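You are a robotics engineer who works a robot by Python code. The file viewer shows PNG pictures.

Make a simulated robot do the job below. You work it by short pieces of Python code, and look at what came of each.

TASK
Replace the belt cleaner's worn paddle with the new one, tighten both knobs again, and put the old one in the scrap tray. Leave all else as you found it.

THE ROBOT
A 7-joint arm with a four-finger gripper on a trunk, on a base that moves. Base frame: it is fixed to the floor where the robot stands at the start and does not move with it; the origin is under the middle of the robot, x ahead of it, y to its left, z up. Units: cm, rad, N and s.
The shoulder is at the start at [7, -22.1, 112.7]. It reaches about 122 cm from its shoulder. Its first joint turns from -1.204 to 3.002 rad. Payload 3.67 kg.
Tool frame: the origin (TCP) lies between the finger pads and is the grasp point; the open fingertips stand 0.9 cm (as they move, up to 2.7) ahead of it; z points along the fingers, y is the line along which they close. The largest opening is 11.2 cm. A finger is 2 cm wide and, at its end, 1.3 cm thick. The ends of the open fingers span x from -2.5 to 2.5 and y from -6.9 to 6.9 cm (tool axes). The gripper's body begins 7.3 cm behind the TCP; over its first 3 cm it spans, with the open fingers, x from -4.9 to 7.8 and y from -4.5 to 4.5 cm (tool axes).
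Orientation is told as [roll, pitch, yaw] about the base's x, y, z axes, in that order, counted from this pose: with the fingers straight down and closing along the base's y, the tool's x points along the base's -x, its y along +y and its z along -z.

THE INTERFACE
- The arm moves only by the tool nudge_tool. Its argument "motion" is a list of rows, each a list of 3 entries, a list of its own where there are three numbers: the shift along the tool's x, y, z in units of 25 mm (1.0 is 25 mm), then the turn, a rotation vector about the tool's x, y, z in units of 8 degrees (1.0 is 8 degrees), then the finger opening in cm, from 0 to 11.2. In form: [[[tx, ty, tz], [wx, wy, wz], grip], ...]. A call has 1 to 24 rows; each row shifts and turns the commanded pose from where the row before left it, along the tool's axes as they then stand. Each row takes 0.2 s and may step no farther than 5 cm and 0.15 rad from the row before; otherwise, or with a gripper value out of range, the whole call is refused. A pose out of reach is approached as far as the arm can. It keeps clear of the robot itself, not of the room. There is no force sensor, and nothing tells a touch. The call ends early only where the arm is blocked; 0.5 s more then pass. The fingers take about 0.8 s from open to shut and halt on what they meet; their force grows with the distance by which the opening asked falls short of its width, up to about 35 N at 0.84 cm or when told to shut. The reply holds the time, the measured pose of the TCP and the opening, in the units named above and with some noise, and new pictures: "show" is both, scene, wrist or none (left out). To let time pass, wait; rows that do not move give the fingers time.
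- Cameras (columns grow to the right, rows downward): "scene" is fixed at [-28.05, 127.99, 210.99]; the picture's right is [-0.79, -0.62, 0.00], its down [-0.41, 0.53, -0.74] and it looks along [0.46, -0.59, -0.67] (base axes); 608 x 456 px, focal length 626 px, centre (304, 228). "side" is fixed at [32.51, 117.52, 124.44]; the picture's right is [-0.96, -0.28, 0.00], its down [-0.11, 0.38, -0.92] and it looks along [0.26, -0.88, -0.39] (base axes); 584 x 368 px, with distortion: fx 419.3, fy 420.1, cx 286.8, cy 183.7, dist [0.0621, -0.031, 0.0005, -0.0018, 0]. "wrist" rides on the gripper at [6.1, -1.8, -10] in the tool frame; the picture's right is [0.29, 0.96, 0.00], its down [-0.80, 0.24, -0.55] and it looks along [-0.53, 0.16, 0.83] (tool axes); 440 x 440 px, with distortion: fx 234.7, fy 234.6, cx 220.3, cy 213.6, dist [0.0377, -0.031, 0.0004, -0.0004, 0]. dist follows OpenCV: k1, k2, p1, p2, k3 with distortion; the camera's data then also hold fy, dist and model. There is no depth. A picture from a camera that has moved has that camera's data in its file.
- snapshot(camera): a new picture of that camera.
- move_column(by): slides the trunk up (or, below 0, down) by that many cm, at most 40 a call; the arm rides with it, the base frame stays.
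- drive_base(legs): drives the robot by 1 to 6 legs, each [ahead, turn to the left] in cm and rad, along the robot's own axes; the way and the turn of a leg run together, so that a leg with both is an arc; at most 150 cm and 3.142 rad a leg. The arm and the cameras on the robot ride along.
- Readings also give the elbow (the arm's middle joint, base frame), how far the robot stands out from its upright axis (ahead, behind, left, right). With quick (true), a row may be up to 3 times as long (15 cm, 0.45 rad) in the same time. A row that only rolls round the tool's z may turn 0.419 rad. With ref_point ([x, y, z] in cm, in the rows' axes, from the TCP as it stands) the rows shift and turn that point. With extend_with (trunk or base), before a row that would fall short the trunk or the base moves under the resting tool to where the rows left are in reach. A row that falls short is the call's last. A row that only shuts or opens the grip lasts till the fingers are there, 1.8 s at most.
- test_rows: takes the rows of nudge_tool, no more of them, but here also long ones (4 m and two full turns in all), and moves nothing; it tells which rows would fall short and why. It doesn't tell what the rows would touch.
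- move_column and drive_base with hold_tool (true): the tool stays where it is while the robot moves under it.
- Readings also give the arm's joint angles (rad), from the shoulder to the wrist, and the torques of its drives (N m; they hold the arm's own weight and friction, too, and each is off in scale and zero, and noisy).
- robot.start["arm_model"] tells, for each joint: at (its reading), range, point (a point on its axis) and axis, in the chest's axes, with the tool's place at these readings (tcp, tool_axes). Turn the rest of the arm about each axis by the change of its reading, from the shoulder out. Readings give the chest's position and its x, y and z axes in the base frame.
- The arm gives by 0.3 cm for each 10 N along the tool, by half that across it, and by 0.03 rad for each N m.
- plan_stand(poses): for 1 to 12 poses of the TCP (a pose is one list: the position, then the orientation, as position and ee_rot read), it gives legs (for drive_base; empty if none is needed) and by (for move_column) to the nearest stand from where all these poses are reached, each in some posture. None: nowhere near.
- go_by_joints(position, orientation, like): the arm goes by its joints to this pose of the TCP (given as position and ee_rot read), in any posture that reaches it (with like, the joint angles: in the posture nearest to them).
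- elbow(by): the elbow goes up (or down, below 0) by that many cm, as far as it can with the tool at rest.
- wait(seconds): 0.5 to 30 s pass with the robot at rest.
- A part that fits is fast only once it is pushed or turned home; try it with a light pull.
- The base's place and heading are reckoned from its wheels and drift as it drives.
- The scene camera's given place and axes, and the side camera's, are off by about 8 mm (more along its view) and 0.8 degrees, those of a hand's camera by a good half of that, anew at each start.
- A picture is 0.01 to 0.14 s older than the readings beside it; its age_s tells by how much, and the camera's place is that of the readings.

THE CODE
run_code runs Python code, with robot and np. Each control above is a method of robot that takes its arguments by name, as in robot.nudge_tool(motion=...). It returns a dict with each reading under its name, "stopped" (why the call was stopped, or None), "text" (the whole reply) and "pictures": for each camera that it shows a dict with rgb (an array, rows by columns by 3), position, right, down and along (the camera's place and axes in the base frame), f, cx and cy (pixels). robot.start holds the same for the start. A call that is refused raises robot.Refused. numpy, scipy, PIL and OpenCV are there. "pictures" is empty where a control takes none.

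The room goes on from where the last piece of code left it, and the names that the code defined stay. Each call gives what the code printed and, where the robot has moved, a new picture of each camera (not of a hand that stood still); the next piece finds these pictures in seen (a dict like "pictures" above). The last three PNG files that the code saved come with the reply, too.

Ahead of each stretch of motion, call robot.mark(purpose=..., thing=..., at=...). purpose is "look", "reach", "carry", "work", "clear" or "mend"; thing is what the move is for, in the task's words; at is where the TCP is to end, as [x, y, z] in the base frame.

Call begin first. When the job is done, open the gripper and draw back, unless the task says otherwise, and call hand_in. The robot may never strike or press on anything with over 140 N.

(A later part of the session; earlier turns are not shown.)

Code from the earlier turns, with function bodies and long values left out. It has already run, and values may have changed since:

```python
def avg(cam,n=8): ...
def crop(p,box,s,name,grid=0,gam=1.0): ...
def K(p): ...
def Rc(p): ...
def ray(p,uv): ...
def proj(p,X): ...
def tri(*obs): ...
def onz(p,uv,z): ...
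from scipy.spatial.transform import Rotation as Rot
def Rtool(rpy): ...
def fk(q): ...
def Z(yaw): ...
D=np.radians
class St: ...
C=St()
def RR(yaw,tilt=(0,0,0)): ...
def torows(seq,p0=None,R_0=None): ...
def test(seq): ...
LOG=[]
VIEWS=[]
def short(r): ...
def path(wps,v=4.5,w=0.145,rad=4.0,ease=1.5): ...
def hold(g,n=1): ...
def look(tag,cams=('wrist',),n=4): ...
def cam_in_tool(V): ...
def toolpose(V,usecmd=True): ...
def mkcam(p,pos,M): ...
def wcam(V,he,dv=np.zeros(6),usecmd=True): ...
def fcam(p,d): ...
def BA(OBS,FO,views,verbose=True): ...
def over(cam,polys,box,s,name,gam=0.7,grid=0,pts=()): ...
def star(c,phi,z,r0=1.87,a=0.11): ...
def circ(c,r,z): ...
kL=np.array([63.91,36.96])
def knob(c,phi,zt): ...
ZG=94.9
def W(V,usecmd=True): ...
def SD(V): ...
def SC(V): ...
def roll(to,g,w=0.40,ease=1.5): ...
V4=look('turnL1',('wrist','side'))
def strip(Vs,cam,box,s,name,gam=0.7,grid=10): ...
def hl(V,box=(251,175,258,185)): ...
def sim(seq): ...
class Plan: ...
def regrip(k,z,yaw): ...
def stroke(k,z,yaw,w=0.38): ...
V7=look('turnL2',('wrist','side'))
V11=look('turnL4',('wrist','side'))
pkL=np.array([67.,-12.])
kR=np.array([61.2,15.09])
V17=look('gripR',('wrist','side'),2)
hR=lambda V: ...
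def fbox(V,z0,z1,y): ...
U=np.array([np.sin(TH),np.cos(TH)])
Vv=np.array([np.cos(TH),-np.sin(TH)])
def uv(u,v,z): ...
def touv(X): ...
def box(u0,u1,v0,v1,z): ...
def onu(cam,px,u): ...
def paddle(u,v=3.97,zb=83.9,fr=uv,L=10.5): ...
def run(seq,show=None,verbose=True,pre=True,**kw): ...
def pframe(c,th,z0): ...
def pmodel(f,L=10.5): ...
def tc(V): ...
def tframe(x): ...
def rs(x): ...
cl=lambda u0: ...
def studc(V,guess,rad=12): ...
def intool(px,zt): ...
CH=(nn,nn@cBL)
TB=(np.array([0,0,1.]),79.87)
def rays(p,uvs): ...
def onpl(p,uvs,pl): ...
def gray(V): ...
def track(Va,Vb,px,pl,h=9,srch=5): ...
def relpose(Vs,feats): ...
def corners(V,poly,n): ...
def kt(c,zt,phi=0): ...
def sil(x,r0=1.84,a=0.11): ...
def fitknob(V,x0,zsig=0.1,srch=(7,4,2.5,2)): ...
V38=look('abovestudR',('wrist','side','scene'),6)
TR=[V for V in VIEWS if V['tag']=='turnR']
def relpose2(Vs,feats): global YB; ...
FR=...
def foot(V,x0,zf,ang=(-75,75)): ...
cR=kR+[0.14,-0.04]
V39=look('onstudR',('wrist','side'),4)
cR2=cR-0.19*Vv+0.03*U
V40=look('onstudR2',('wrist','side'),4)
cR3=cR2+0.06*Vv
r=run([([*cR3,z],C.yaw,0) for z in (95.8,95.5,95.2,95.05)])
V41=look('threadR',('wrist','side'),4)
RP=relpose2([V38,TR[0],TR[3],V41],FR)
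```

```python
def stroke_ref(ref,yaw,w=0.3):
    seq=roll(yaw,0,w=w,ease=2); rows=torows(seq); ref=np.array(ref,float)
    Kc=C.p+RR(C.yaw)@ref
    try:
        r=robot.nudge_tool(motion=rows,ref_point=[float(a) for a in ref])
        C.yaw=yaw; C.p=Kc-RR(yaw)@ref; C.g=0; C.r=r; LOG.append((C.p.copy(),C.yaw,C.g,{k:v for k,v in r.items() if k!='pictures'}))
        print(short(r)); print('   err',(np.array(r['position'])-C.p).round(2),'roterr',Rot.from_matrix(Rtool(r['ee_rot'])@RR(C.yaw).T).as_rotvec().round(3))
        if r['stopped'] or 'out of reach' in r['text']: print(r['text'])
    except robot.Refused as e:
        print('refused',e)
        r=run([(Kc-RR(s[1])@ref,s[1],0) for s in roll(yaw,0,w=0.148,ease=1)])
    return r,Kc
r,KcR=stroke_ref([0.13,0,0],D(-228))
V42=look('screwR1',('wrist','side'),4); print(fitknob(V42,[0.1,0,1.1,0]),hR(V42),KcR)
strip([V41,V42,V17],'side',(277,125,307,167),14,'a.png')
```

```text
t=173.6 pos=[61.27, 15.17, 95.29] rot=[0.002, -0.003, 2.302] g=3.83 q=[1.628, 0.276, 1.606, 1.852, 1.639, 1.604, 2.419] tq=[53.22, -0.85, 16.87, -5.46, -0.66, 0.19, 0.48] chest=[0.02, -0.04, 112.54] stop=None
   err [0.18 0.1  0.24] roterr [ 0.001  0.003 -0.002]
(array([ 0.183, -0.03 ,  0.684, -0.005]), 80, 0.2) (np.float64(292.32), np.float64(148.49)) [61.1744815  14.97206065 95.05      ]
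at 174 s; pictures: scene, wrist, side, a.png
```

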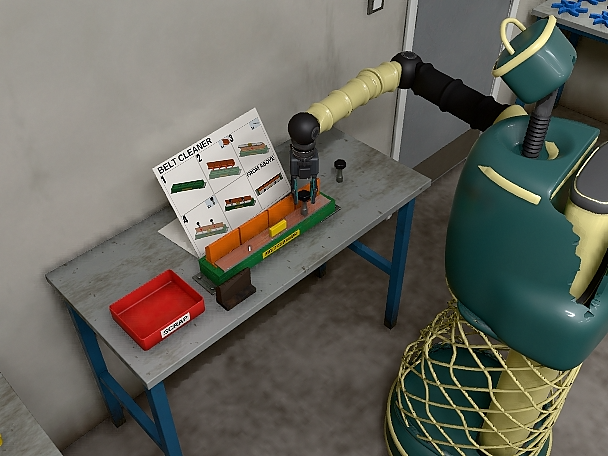

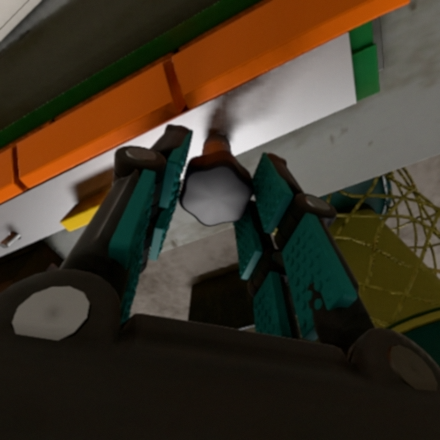

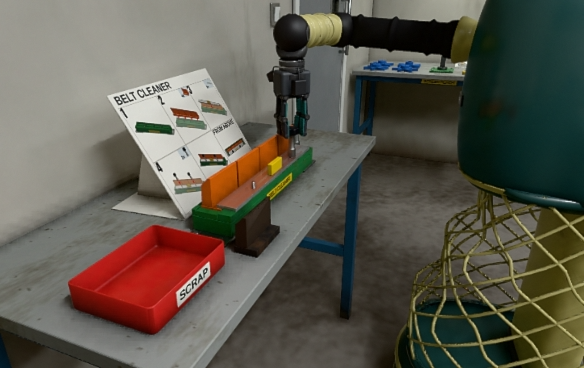

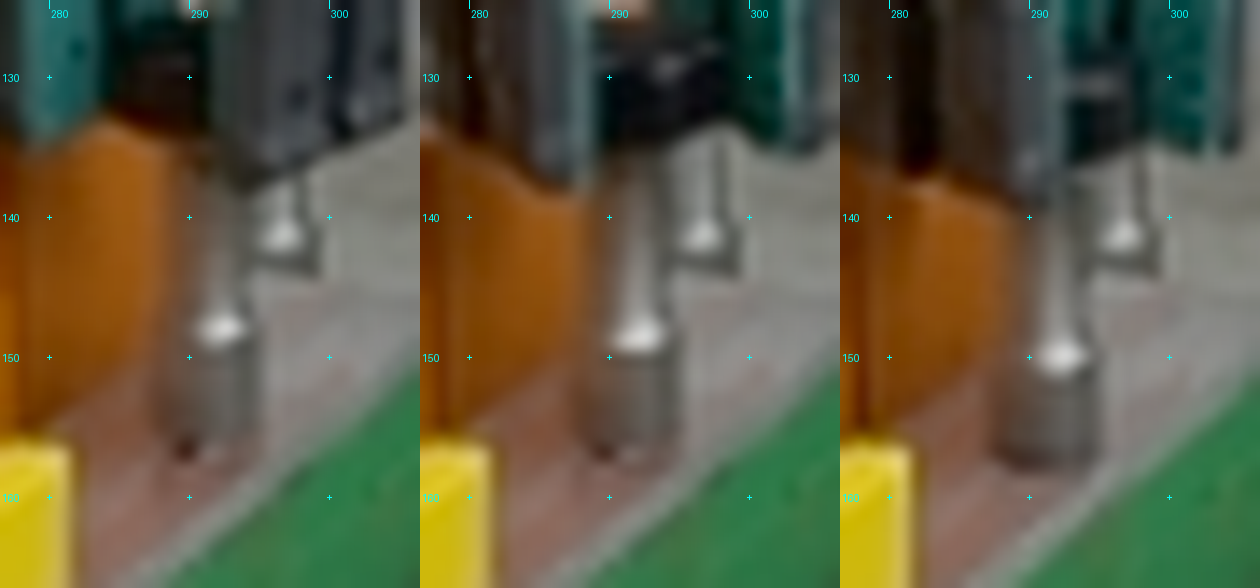

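```python
kRc=np.array([61.19,15.0]); left=1182
for it in range(3):
    z=ZG-0.03+left/360*0.125
    r=regrip(kRc,z,D(72))
    assert 3.6<r['grip_width']<4.0
    Va=look('gripRt',('wrist','side'),2)
    r=stroke(kRc,z-0.15,D(-228)); left-=300
    Vb=look('turnRt',('wrist','side'),2)
    ka,kb=fitknob(Va,[0,0,1.1,0])[0],fitknob(Vb,[0,0,1.1,0])[0]
    print(left,hR(Va),hR(Vb),ka,kb)
    if abs(ka[3]-kb[3])>0.08: break
strip([Va,Vb,V17],'side',(277,125,307,167),14,'a.png')
```

```text
t=178.5 pos=[61.37, 15.11, 95.39] rot=[0.002, -0.002, 1.258] g=3.83 q=[1.585, 0.274, 1.669, 1.85, 1.616, 1.663, -2.819] tq=[53.37, 0.3, 17.31, -4.6, -0.58, -0.05, 0.67] chest=[0.01, -0.04, 111.8] stop=None
   err [0.18 0.11 0.11] roterr [0.003 0.001 0.001]
t=182.3 pos=[61.22, 15.17, 95.15] rot=[0.004, -0.003, 2.301] g=3.83 q=[1.682, 0.276, 1.555, 1.848, 1.682, 1.557, 2.412] tq=[53.75, 1.28, 18.46, -7.87, -1.13, -0.58, 0.71] chest=[-0.03, 0.01, 112.02] stop=None
   err [0.03 0.17 0.02] roterr [-0.     0.005 -0.003]
882 (np.float64(292.35), np.float64(148.56)) (np.float64(292.48), np.float64(148.9)) [ 0.023 -0.03   0.954  0.003] [ 0.065 -0.027  0.804  0.006]
t=187.1 pos=[61.33, 15.09, 95.38] rot=[0.001, 0.002, 1.258] g=3.81 q=[1.571, 0.272, 1.665, 1.85, 1.599, 1.662, -2.822] tq=[52.46, -0.82, 18.26, -4.03, -0.7, 0.04, 0.67] chest=[0.11, 0.04, 112.74] stop=None
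   err [0.14 0.09 0.2 ] roterr [-0.002  0.002  0.001]
t=190.9 pos=[61.22, 15.19, 95.25] rot=[0.001, 0.0, 2.306] g=3.81 q=[1.621, 0.276, 1.602, 1.852, 1.632, 1.602, 2.414] tq=[52.98, -0.1, 15.18, -5.33, -1.35, -0.37, 0.84] chest=[0.09, -0.04, 112.95] stop=None
   err [0.03 0.19 0.22] roterr [-0.001  0.001  0.002]
582 (np.float64(292.54), np.float64(148.97)) (np.float64(292.43), np.float64(149.16)) [ 0.057 -0.023  1.077  0.007] [ 0.083 -0.02   0.95   0.011]
t=195.5 pos=[61.26, 15.14, 95.18] rot=[0.004, -0.001, 1.258] g=3.86 q=[1.573, 0.276, 1.658, 1.854, 1.6, 1.651, -2.82] tq=[53.14, -1.28, 18.33, -4.61, -0.41, -0.03, 0.56] chest=[-0.04, -0.05, 112.89] stop=None
   err [0.07 0.14 0.11] roterr [0.002 0.003 0.001]
t=199.3 pos=[61.21, 15.15, 95.11] rot=[0.003, -0.001, 2.3] g=3.86 q=[1.621, 0.278, 1.604, 1.852, 1.634, 1.602, 2.417] tq=[52.29, 0.2, 16.49, -5.12, -0.55, 0.01, 0.79] chest=[-0.06, -0.05, 112.89] stop=None
   err [0.02 0.15 0.19] roterr [-0.001  0.003 -0.004]
282 (np.float64(292.51), np.float64(149.23)) (np.float64(292.45), np.float64(149.66)) [-1.000e-03 -2.800e-02  1.038e+00  6.000e-03] [ 0.029 -0.022  0.909  0.011]
at 199 s; pictures: scene, wrist, side, a.png
```

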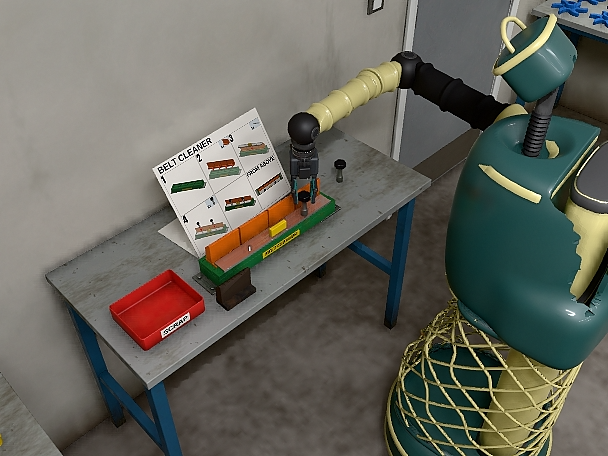

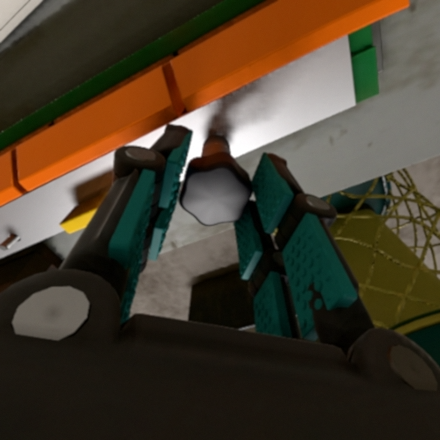

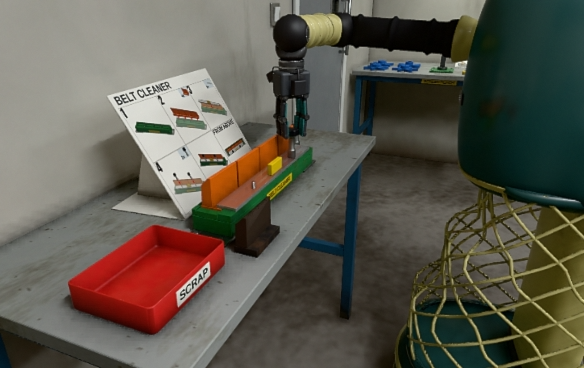

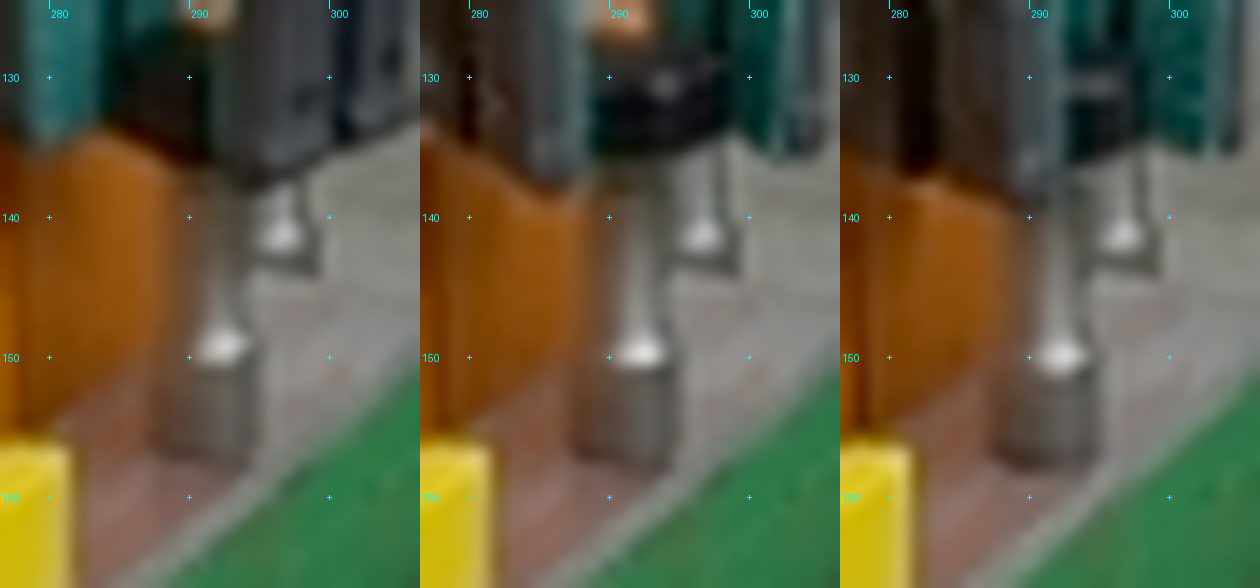

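```python
def state(V):
    r=V['r']; k=fitknob(V,[0,0,1.1,0])[0]
    return f"yaw {np.degrees(V['cmd'][1]):.0f} lag {Rot.from_matrix(Rtool(r['ee_rot'])@RR(V['cmd'][1]).T).as_rotvec()[2]:.3f} tq7 {r['joint torques'][6]} g {r['grip_width']} knob {k}"
z=ZG-0.05
r=regrip(kRc,z,D(72))
Va=look('gripRt',('wrist','side'),2); print(state(Va))
r=stroke(kRc,z-0.08,D(-150),w=0.35)
Vb=look('tightR',('wrist','side'),2); print(state(Vb),hR(Vb))
```

```text
t=204.0 pos=[61.29, 15.18, 95.03] rot=[0.002, -0.003, 1.261] g=3.86 q=[1.567, 0.274, 1.658, 1.854, 1.593, 1.653, -2.822] tq=[52.77, 0.18, 17.77, -5.33, -0.35, 0.14, 0.54] chest=[0.02, -0.04, 112.92] stop=None
   err [0.1  0.18 0.18] roterr [0.003 0.001 0.004]
yaw 72 lag 0.004 tq7 0.54 g 3.86 knob [ 0.059 -0.028  0.875  0.023]
t=207.4 pos=[61.26, 15.04, 94.9] rot=[0.002, -0.002, -2.619] g=3.86 q=[1.618, 0.274, 1.625, 1.85, 1.634, 1.625, 1.056] tq=[52.24, -1.18, 18.9, -6.54, -0.9, -0.79, 0.67] chest=[0.0, -0.07, 111.78] stop=None
   err [0.07 0.04 0.13] roterr [-0.003  0.001 -0.001]
yaw -150 lag -0.001 tq7 0.67 g 3.86 knob [ 0.076 -0.041  0.825  0.027] (np.float64(292.48), np.float64(149.83))
at 207 s; pictures: scene, wrist, side
```

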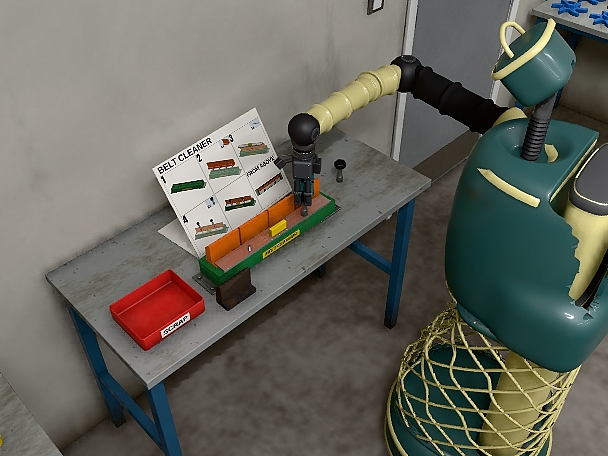

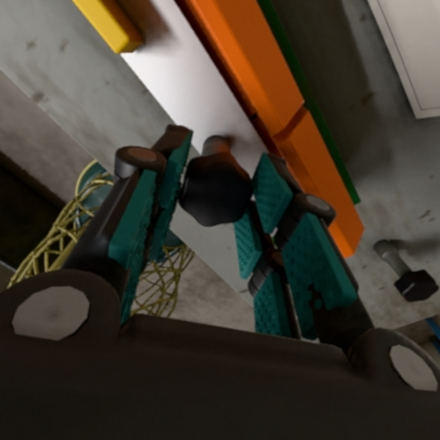

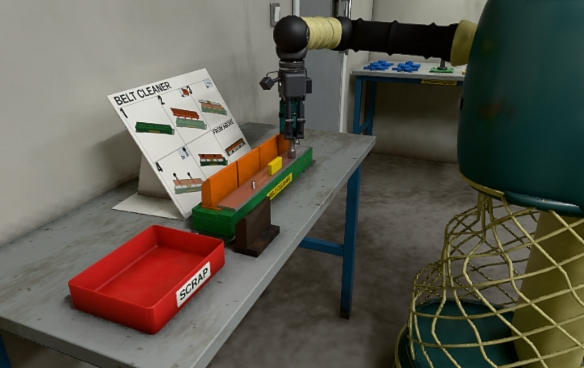

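```python
print(r['text'])
k0=fitknob(Vb,[0,0,1.1,0])[0][3]
for yw in (-180,-205,-225,-245):
    r=run(roll(D(yw),0,w=0.2,ease=1))
    Vb=look('tightR',('wrist','side'),2); print(state(Vb),hR(Vb))
    lag=Rot.from_matrix(Rtool(r['ee_rot'])@RR(C.yaw).T).as_rotvec()[2]
    if lag>0.014 or r['joint torques'][6]>1.15 or abs(fitknob(Vb,[0,0,1.1,0])[0][3]-k0)>0.05: break
strip([Va,Vb],'wrist',(160,115,270,240),5.5,'b.png')
```

```text
time_s: 207.4
position: [61.26, 15.04, 94.9]
ee_rot: [0.002, -0.002, -2.619]
grip_width: 3.86
joint angles: [1.618, 0.274, 1.625, 1.85, 1.634, 1.625, 1.056]
joint torques: [52.24, -1.18, 18.9, -6.54, -0.9, -0.79, 0.67]
elbow: [57.93, -32.49, 114.14]
joints allow a turn about the tool's z of: [1.92, -4.014]
trunk travel left (down, up): [-57.6, 26.4]
robot x, y, heading: [-0.12, -0.29, -0.003]
stands out: [67.9, 28.0, 30.0, 39.4]
chest position: [0.0, -0.07, 111.78]
chest axes: [[1.0, 0.0, 0.0001], [0.0, 1.0, 0.0004], [-0.0001, -0.0004, 1.0]]
t=208.4 pos=[61.26, 15.05, 94.9] rot=[0.004, -0.001, -3.136] g=3.86 q=[1.634, 0.276, 1.609, 1.85, 1.646, 1.609, 1.571] tq=[53.42, -0.35, 18.29, -6.01, -1.11, -0.41, 0.82] chest=[-0.04, -0.03, 111.52] stop=None
   err [0.07 0.05 0.13] roterr [-0.004  0.001  0.006]
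yaw -180 lag 0.006 tq7 0.82 g 3.86 knob [ 0.074 -0.042  0.805  0.027] (np.float64(292.57), np.float64(149.89))
t=209.7 pos=[61.26, 15.06, 94.89] rot=[0.0, -0.001, 2.712] g=3.86 q=[1.644, 0.276, 1.599, 1.85, 1.655, 1.599, 2.004] tq=[53.11, -0.75, 17.26, -4.81, -0.9, -0.13, 0.95] chest=[-0.06, -0.16, 111.63] stop=None
   err [0.07 0.06 0.12] roterr [0.    0.001 0.007]
yaw -205 lag 0.007 tq7 0.95 g 3.86 knob [ 0.078 -0.041  0.783  0.023] (np.float64(292.46), np.float64(149.77))
t=210.7 pos=[61.27, 15.06, 94.89] rot=[0.003, -0.002, 2.364] g=3.86 q=[1.635, 0.278, 1.592, 1.852, 1.644, 1.592, 2.353] tq=[53.18, 1.3, 17.11, -6.72, -0.32, -0.15, 0.99] chest=[0.15, -0.1, 112.38] stop=None
   err [0.08 0.06 0.12] roterr [-0.001  0.004  0.008]
yaw -225 lag 0.008 tq7 0.99 g 3.86 knob [ 0.093 -0.031  0.74   0.029] (np.float64(292.48), np.float64(149.8))
t=211.6 pos=[61.27, 15.07, 94.88] rot=[0.002, -0.003, 2.022] g=3.86 q=[1.646, 0.278, 1.583, 1.852, 1.651, 1.581, 2.697] tq=[54.2, 0.22, 17.55, -6.49, -0.28, 0.01, 1.04] chest=[0.06, 0.02, 112.36] stop=None
   err [0.08 0.07 0.11] roterr [0.002 0.003 0.015]
yaw -245 lag 0.015 tq7 1.04 g 3.86 knob [ 0.076 -0.026  0.791  0.024] (np.float64(292.47), np.float64(149.79))
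at 212 s; pictures: scene, wrist, side, b.png
```

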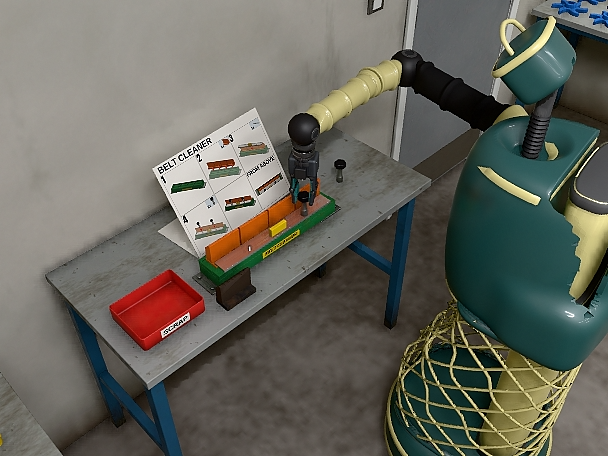

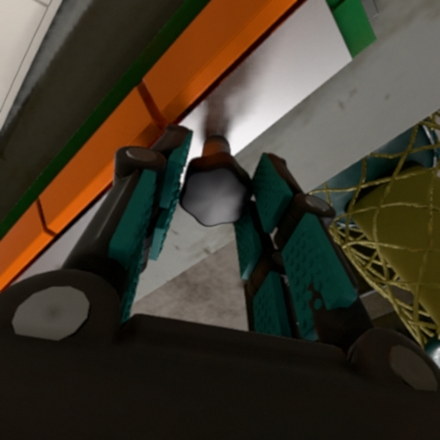

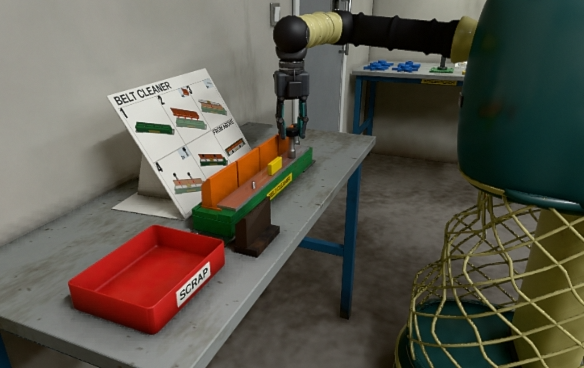

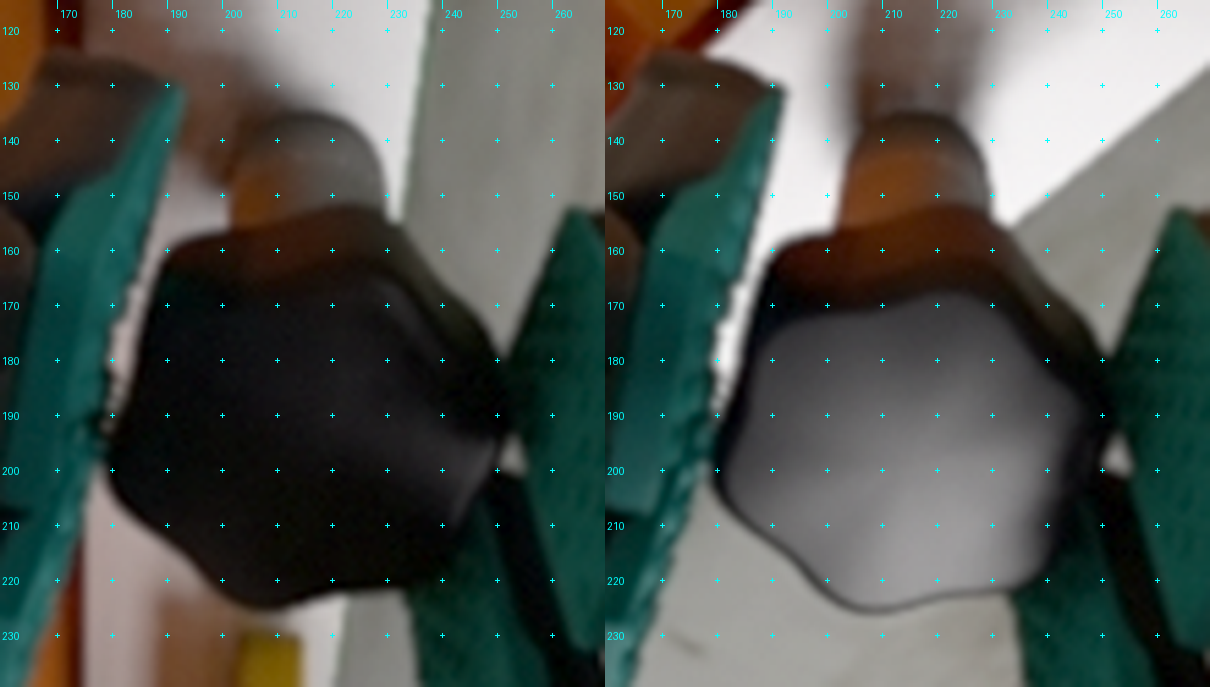

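```python
r=run(roll(D(-260),0,w=0.13,ease=1))
Vb=look('tightR',('wrist','side'),2); print(state(Vb),hR(Vb)); print(r['text'])
```

```text
t=212.6 pos=[61.28, 15.06, 94.88] rot=[0.001, -0.005, 1.758] g=3.86 q=[1.653, 0.278, 1.578, 1.852, 1.658, 1.576, 2.958] tq=[52.53, 0.83, 18.11, -6.54, -0.53, -0.23, 1.1] chest=[-0.01, 0.07, 111.99] stop=None
   err [0.09 0.06 0.11] roterr [0.005 0.002 0.013]
yaw -260 lag 0.013 tq7 1.1 g 3.86 knob [ 0.068 -0.024  0.831  0.02 ] (np.float64(292.48), np.float64(149.83))
time_s: 212.6
position: [61.28, 15.06, 94.88]
ee_rot: [0.001, -0.005, 1.758]
grip_width: 3.86
joint angles: [1.653, 0.278, 1.578, 1.852, 1.658, 1.576, 2.958]
joint torques: [52.53, 0.83, 18.11, -6.54, -0.53, -0.23, 1.1]
elbow: [57.86, -33.02, 116.44]
joints allow a turn about the tool's z of: [0.0, -5.934]
trunk travel left (down, up): [-57.2, 26.8]
robot x, y, heading: [-0.12, -0.29, -0.003]
stands out: [67.7, 28.0, 30.0, 39.3]
chest position: [-0.01, 0.07, 111.99]
chest axes: [[1.0, 0.0, -0.0003], [0.0, 1.0, 0.0002], [0.0003, -0.0002, 1.0]]
at 213 s; pictures: scene, wrist, side
```

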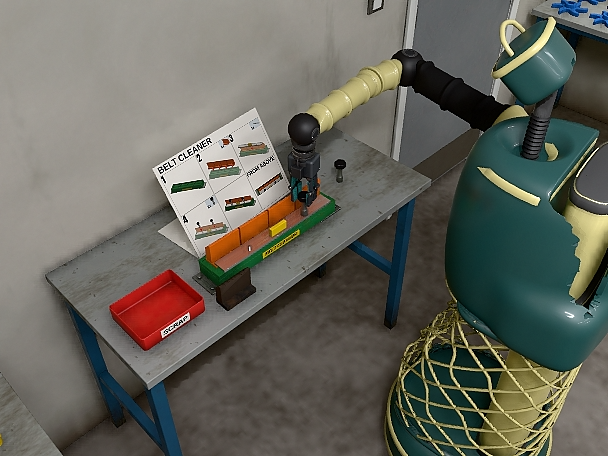

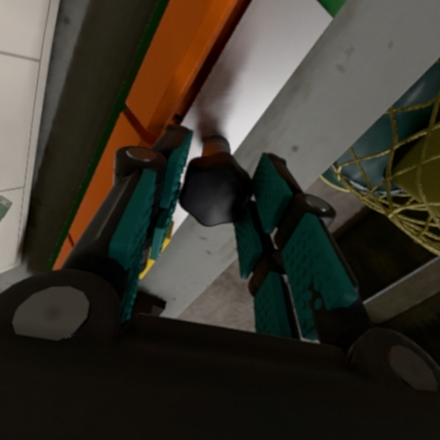

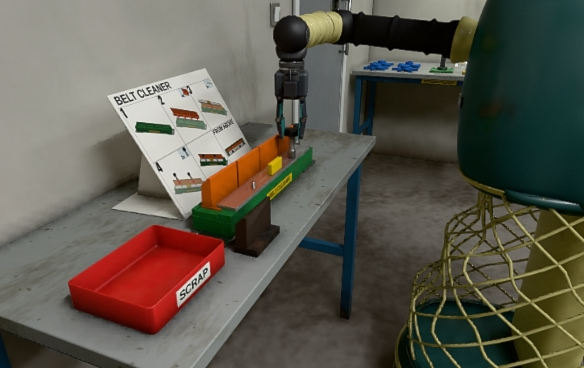

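```python
z0=C.p[2]
r=run([([*kRc,z0+0.3],C.yaw,0),([*kRc,z0+0.55],C.yaw,0)])
Vc=look('pullR',('wrist','side'),4); print(state(Vc),hR(Vc))
strip([V17,Vb,Vc],'side',(277,125,307,167),14,'a.png')
for l in LOG[-14:]: print(round(np.degrees(l[1])),l[2],l[3]['joint torques'][6],round(Rot.from_matrix(Rtool(l[3]['ee_rot'])@RR(l[1]).T).as_rotvec()[2],3))
```

```text
t=213.3 pos=[61.28, 15.07, 94.88] rot=[0.001, -0.003, 1.751] g=3.86 q=[1.656, 0.279, 1.578, 1.854, 1.658, 1.574, 2.965] tq=[63.63, 2.08, 27.71, -7.9, -0.39, 0.08, 0.81] chest=[0.04, 0.09, 111.98] stop=None
   err [ 0.09  0.07 -0.44] roterr [0.003 0.002 0.006]
yaw -260 lag 0.006 tq7 0.81 g 3.86 knob [ 0.066 -0.026  0.838  0.021] (np.float64(292.47), np.float64(149.83))
72 0 0.67 0.001
-228 0 0.71 -0.003
72 0 0.67 0.001
-228 0 0.84 0.002
72 0 0.56 0.001
-228 0 0.79 -0.004
72 0 0.54 0.004
-150 0 0.67 -0.001
-180 0 0.82 0.006
-205 0 0.95 0.007
-225 0 0.99 0.008
-245 0 1.04 0.015
-260 0 1.1 0.013
-260 0 0.81 0.006
at 213 s; pictures: scene, wrist, side, a.png
```

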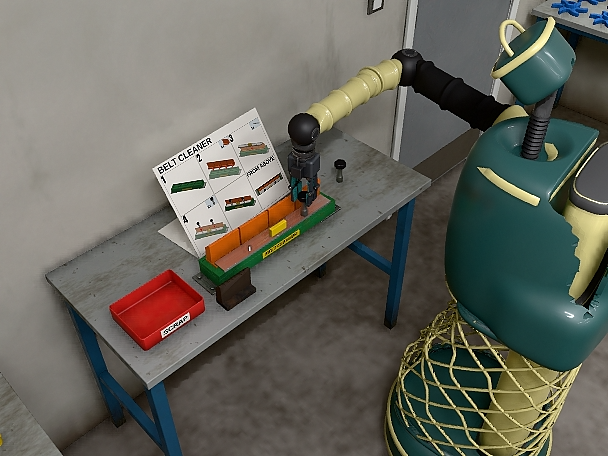

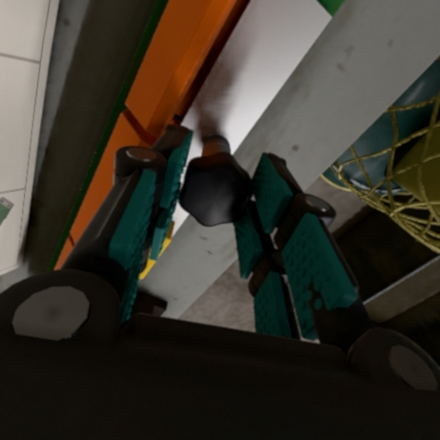

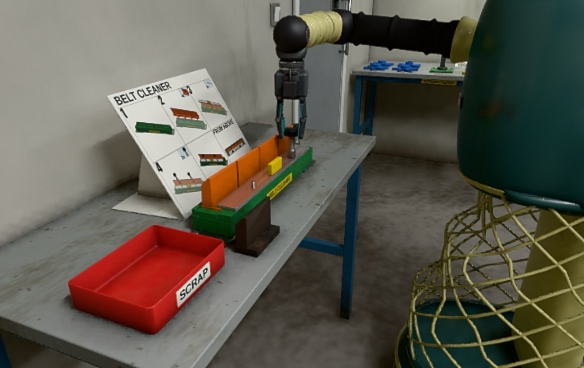

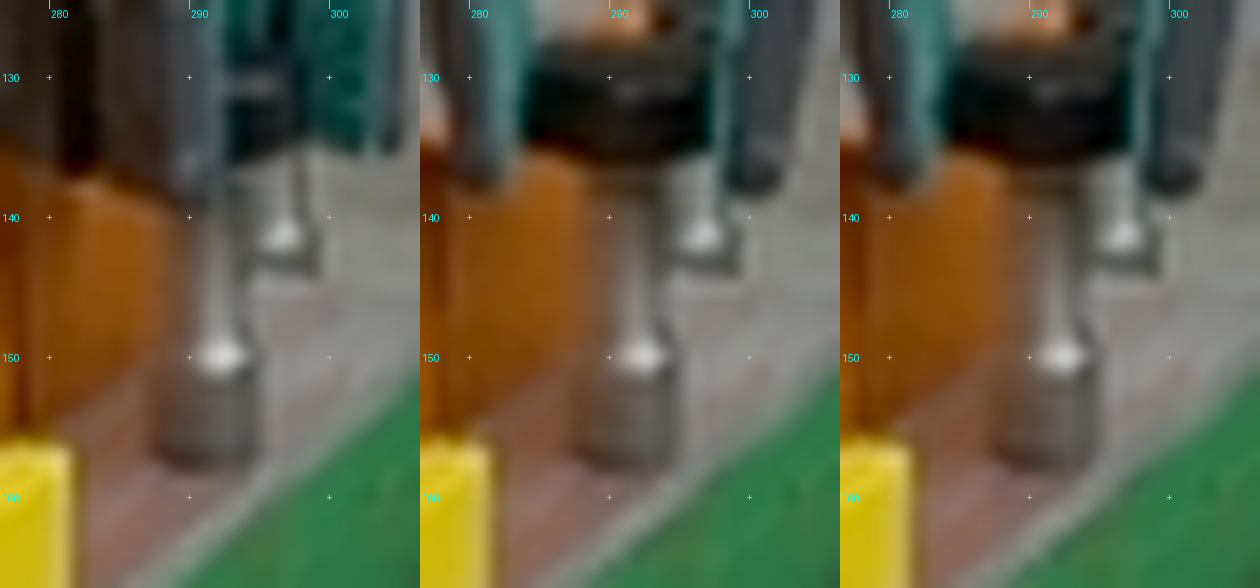

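```python
robot.mark(purpose='clear',thing='right knob',at=[*kRc,99])
r=run([([*kRc,94.85],C.yaw,0),([*kRc,94.85],C.yaw,5.4)])
robot.mark(purpose='reach',thing='left knob',at=[*pkL,88.4])
r=run(path([([*kRc,97.5],C.yaw,5.4),([*(kRc+[0.3,-1.5]),100],D(-245),5.4),([*(pkL+[0,1]),98],D(-100),5.4),([*(pkL+[0,0.05]),91.3],D(-90),5.4)],rad=2))
V43=look('hoverpkL',('wrist','side','scene'))
kf=fitknob(V43,[0,0,3.85,0]); print(kf)
over(tc(V43),kt(kf[0][:2],kf[0][2]+.1,kf[0][3]),(150,105,280,235),8,'a.png',grid=10)
```

```text
t=214.1 pos=[61.34, 15.02, 95.08] rot=[0.003, -0.004, 1.744] g=5.4 q=[1.656, 0.279, 1.576, 1.852, 1.66, 1.574, 2.972] tq=[53.3, -2.6, 18.5, -5.72, -0.35, -0.13, 0.82] chest=[0.0, 0.07, 112.02] stop=None
   err [0.15 0.02 0.23] roterr [ 0.003  0.004 -0.001]
t=219.2 pos=[67.09, -11.69, 91.31] rot=[-0.001, 0.002, -1.569] g=5.4 q=[1.484, 0.763, 1.677, 1.981, 1.534, 1.635, -0.358] tq=[47.23, -0.41, 17.52, -3.29, -0.28, -0.13, 0.76] chest=[-0.04, 0.01, 113.52] stop=None
   err [0.09 0.26 0.01] roterr [0.002 0.001 0.002]
(array([-5.200e-02, -9.300e-02,  3.701e+00,  1.000e-03]), 94, 0.06)
at 219 s; pictures: scene, wrist, side, a.png
```

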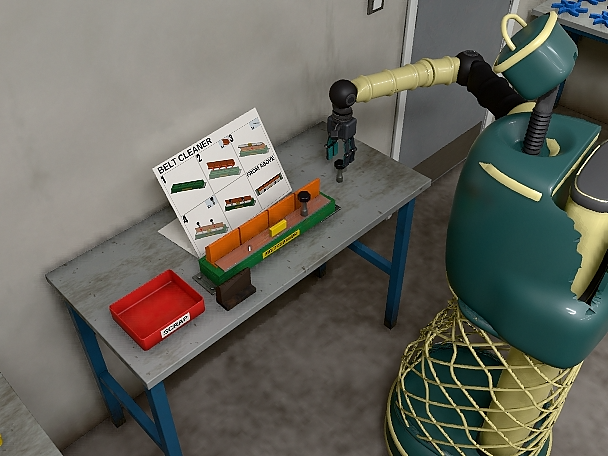

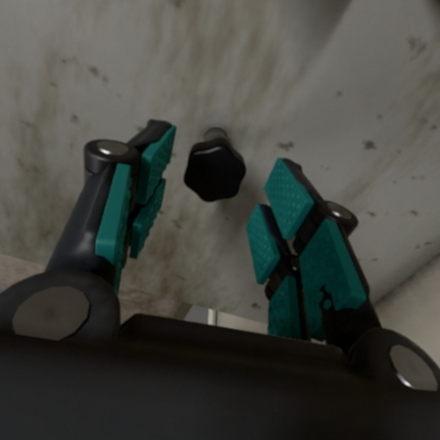

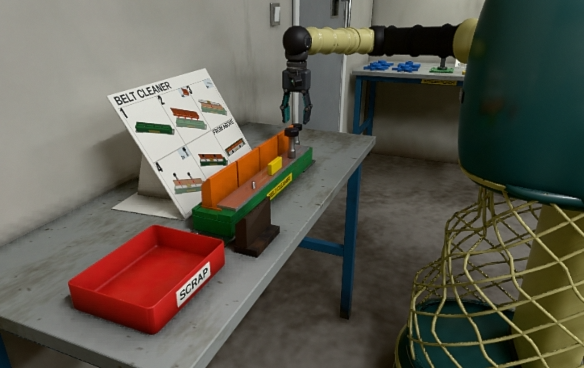

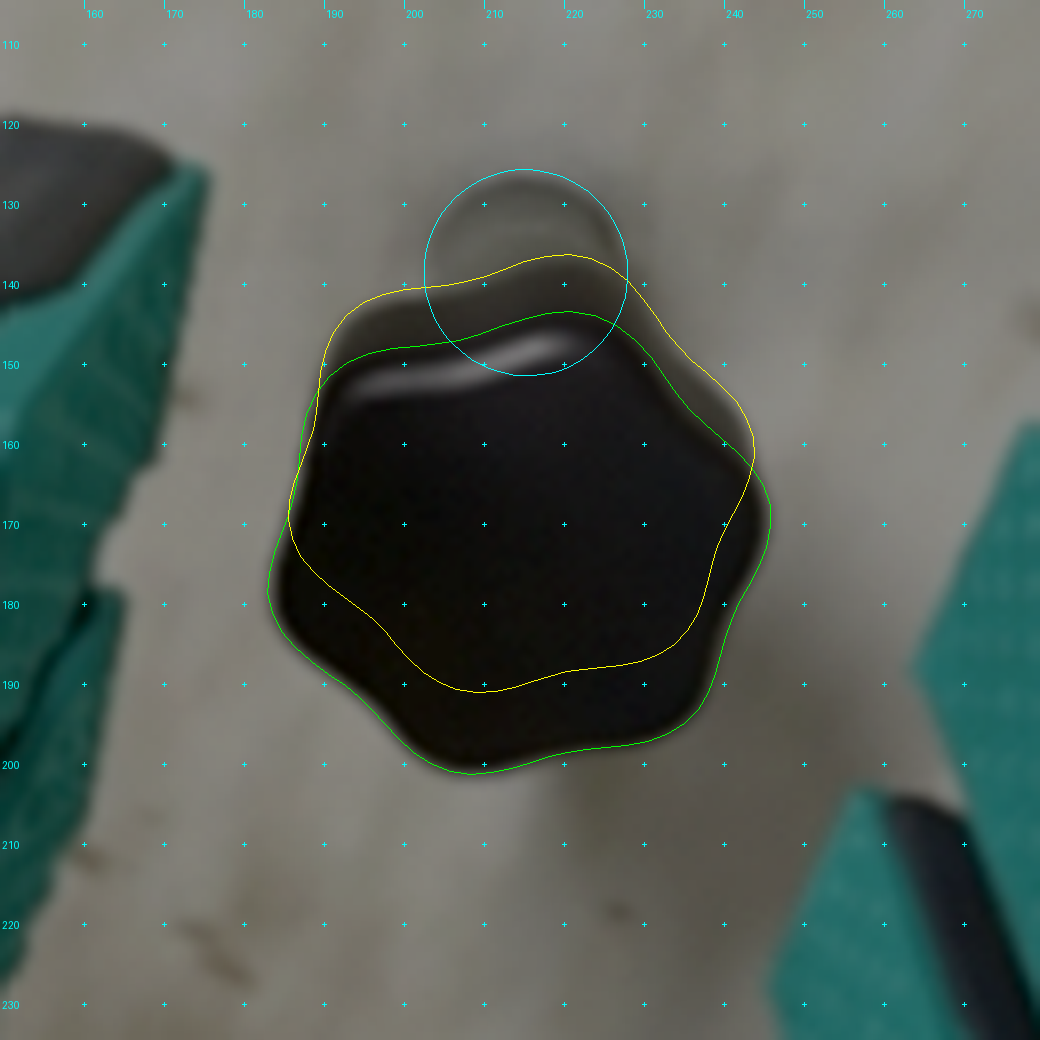

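```python
GK=C.p+RR(C.yaw)@np.array([-0.05,-0.05,2.9])
r=run(path([(GK+[0,0,1.6],C.yaw,5.2),(GK,C.yaw,4.9)],v=1.5,rad=.5)+[(GK,C.yaw,0)])
V44=look('gripkL',('wrist','side'),3); print(fitknob(V44,[0,0,1.1,0]))
assert 3.6<r['grip_width']<4.0
robot.mark(purpose='carry',thing='left knob',at=[*kL,95.3])
kLc=kL+[0,-0.08]
seq=path([(GK+[0,0,17],D(-65),0),([*kLc,105],D(62),0),([*kLc,96.85],D(69.5),0)],rad=4,ease=2); print(len(seq))
r=run(seq)
V45=look('abovestudL',('wrist','side','scene'),6)
FL=[(tuple(p),TB) for p in corners(V45,[(262,12),(355,12),(315,170),(262,135)],8)]+[(tuple(p),CH) for p in corners(V45,[(12,20),(50,20),(90,190),(60,235),(12,245)],12)]
def where(Vs,F):
    RP=relpose2(Vs,F); out=[]
    for V,(P_,R_) in zip(Vs,RP):
        k=fitknob(V,[0,0,1.1,0])[0]; ft_=foot(V,k[:2],8.6)
        h=touv(P_+R_@np.r_[k[:2],1.1]); f_=touv(P_+R_@np.r_[ft_,8.6]); out.append((h,f_))
        print(V['tag'],k,ft_,'head',h.tolist(),'foot',f_.tolist(),hl(V,(250,165,259,185)))
    return out
wh=where([V45,V4,V7,V11],FL)
strip([V11,V45],'side',(238,150,268,197),14,'a.png')
```

```text
t=221.0 pos=[67.05, -11.89, 88.53] rot=[-0.001, 0.001, -1.569] g=3.85 q=[1.461, 0.766, 1.648, 1.983, 1.501, 1.602, -0.36] tq=[48.35, -0.17, 17.57, -3.02, -0.45, -0.08, 0.74] chest=[-0.03, -0.03, 113.51] stop=None
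   err [0.1  0.11 0.13] roterr [0.001 0.001 0.002]
(array([ 0.129, -0.039,  0.818, -0.001]), 89, 0.05)
23
t=226.2 pos=[64.15, 36.97, 97.09] rot=[0.002, -0.006, 1.214] g=3.85 q=[1.635, -0.15, 1.627, 1.361, 1.623, 1.623, -2.838] tq=[55.45, 2.01, 18.14, -3.94, -0.36, -0.13, 0.69] chest=[-0.03, -0.08, 112.79] stop=None
   err [0.24 0.09 0.24] roterr [ 0.006 -0.     0.001]
16 features [16, 16, 16, 16] rms 0.22
abovestudL [11.019  0.213 96.983] [ 0.0063 -0.0003 -0.0002]
turnL1 [1.0896e+01 7.3000e-02 9.4893e+01] [-0.0011  0.0036  0.0018]
turnL2 [1.0949e+01 9.1000e-02 9.5099e+01] [0.0011 0.0045 0.0012]
turnL4 [1.0928e+01 8.5000e-02 9.5142e+01] [0.002  0.0015 0.0043]
abovestudL [ 0.121 -0.034  0.835 -0.003] [ 0.048 -0.027] head [10.9, 0.22, 95.88] foot [11.02, 0.22, 88.38] (np.float64(253.71), np.float64(171.57))
turnL1 [-0.009 -0.043  0.836  0.023] [-0.093 -0.067] head [10.89, 0.11, 93.79] foot [10.96, 0.13, 86.29] (np.float64(254.67), np.float64(179.29))
turnL2 [ 0.041 -0.042  0.955  0.007] [ 0.008 -0.084] head [10.9, 0.12, 94.0] foot [10.93, 0.13, 86.5] (np.float64(254.75), np.float64(178.77))
turnL4 [ 0.023 -0.036  0.786  0.008] [-0.031 -0.05 ] head [10.9, 0.11, 94.04] foot [10.96, 0.13, 86.54] (np.float64(254.72), np.float64(177.9))
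at 226 s; pictures: scene, wrist, side, a.png
```

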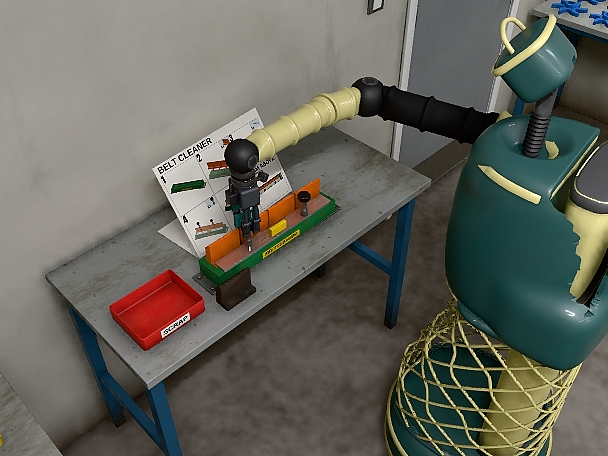

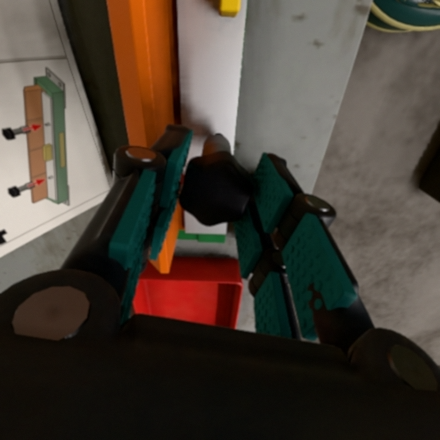

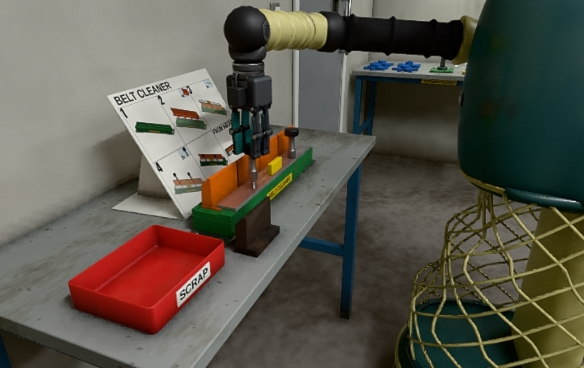

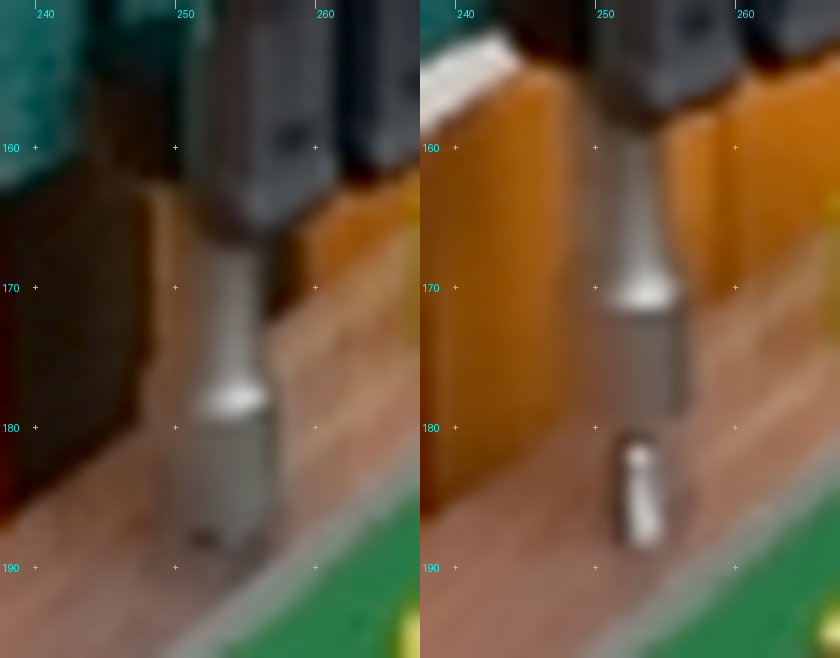

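```python
cL=kLc-0.04*U-0.08*Vv
r=run([([*cL,z],C.yaw,0) for z in (96.7,96.45,96.2,95.95,95.8)])
V46=look('onstudL',('wrist','side'),3)
wh=where([V46,V4,V11],FL)
if wh[0][1][2]<87.55:
    robot.mark(purpose='work',thing='left knob',at=[*kL,94.9])
    r=run([([*cL,z],C.yaw,0) for z in (95.55,95.25,95.0)])
    V47=look('threadL',('wrist','side'),3); wh=where([V47,V4,V11],FL)
strip([V11,V46,VIEWS[-1]],'side',(238,155,268,197),14,'a.png')
```

```text
t=227.7 pos=[63.78, 36.92, 95.84] rot=[0.001, -0.006, 1.208] g=3.85 q=[1.627, -0.148, 1.625, 1.37, 1.614, 1.62, -2.833] tq=[54.12, -0.4, 19.32, -4.59, -0.42, 0.05, 0.65] chest=[0.03, 0.06, 112.25] stop=None
   err [-0.05  0.07  0.04] roterr [ 0.006 -0.001 -0.005]
19 features [19, 18, 19] rms 0.2
onstudL [1.0930e+01 8.0000e-03 9.5855e+01] [ 0.0063 -0.0014 -0.0022]
turnL1 [1.0928e+01 3.6000e-02 9.4885e+01] [-0.0014  0.004   0.0011]
turnL4 [1.0951e+01 4.5000e-02 9.5137e+01] [0.0024 0.0018 0.0035]
onstudL [ 0.122 -0.037  0.833 -0.001] [ 0.044 -0.027] head [10.81, 0.02, 94.75] foot [10.94, 0.03, 87.26] (np.float64(254.84), np.float64(174.95))
turnL1 [-0.009 -0.043  0.836  0.023] [-0.093 -0.067] head [10.92, 0.08, 93.79] foot [10.99, 0.09, 86.28] (np.float64(254.67), np.float64(179.29))
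turnL4 [ 0.023 -0.036  0.786  0.008] [-0.031 -0.05 ] head [10.92, 0.07, 94.04] foot [10.99, 0.08, 86.54] (np.float64(254.72), np.float64(177.9))
t=228.4 pos=[64.01, 37.0, 95.44] rot=[0.001, -0.006, 1.208] g=3.85 q=[1.621, -0.148, 1.62, 1.367, 1.611, 1.614, -2.833] tq=[51.22, 0.38, 15.68, -3.14, 0.34, 0.42, 0.81] chest=[0.01, 0.07, 112.26] stop=None
   err [0.18 0.15 0.44] roterr [ 0.006 -0.001 -0.005]
18 features [18, 17, 18] rms 0.22
threadL [11.003  0.097 95.337] [ 0.0057 -0.0004 -0.0022]
turnL1 [1.0906e+01 6.8000e-02 9.4923e+01] [-0.0014  0.0037  0.001 ]
turnL4 [1.0932e+01 8.3000e-02 9.5172e+01] [0.0021 0.0018 0.0033]
threadL [ 0.112 -0.038  0.853 -0.001] [ 0.087 -0.051] head [10.89, 0.11, 94.24] foot [10.96, 0.12, 86.74] (np.float64(254.51), np.float64(177.7))
turnL1 [-0.009 -0.043  0.836  0.023] [-0.093 -0.067] head [10.9, 0.11, 93.82] foot [10.97, 0.12, 86.32] (np.float64(254.67), np.float64(179.29))
turnL4 [ 0.023 -0.036  0.786  0.008] [-0.031 -0.05 ] head [10.9, 0.11, 94.07] foot [10.97, 0.12, 86.57] (np.float64(254.72), np.float64(177.9))
at 228 s; pictures: scene, wrist, side, a.png
```

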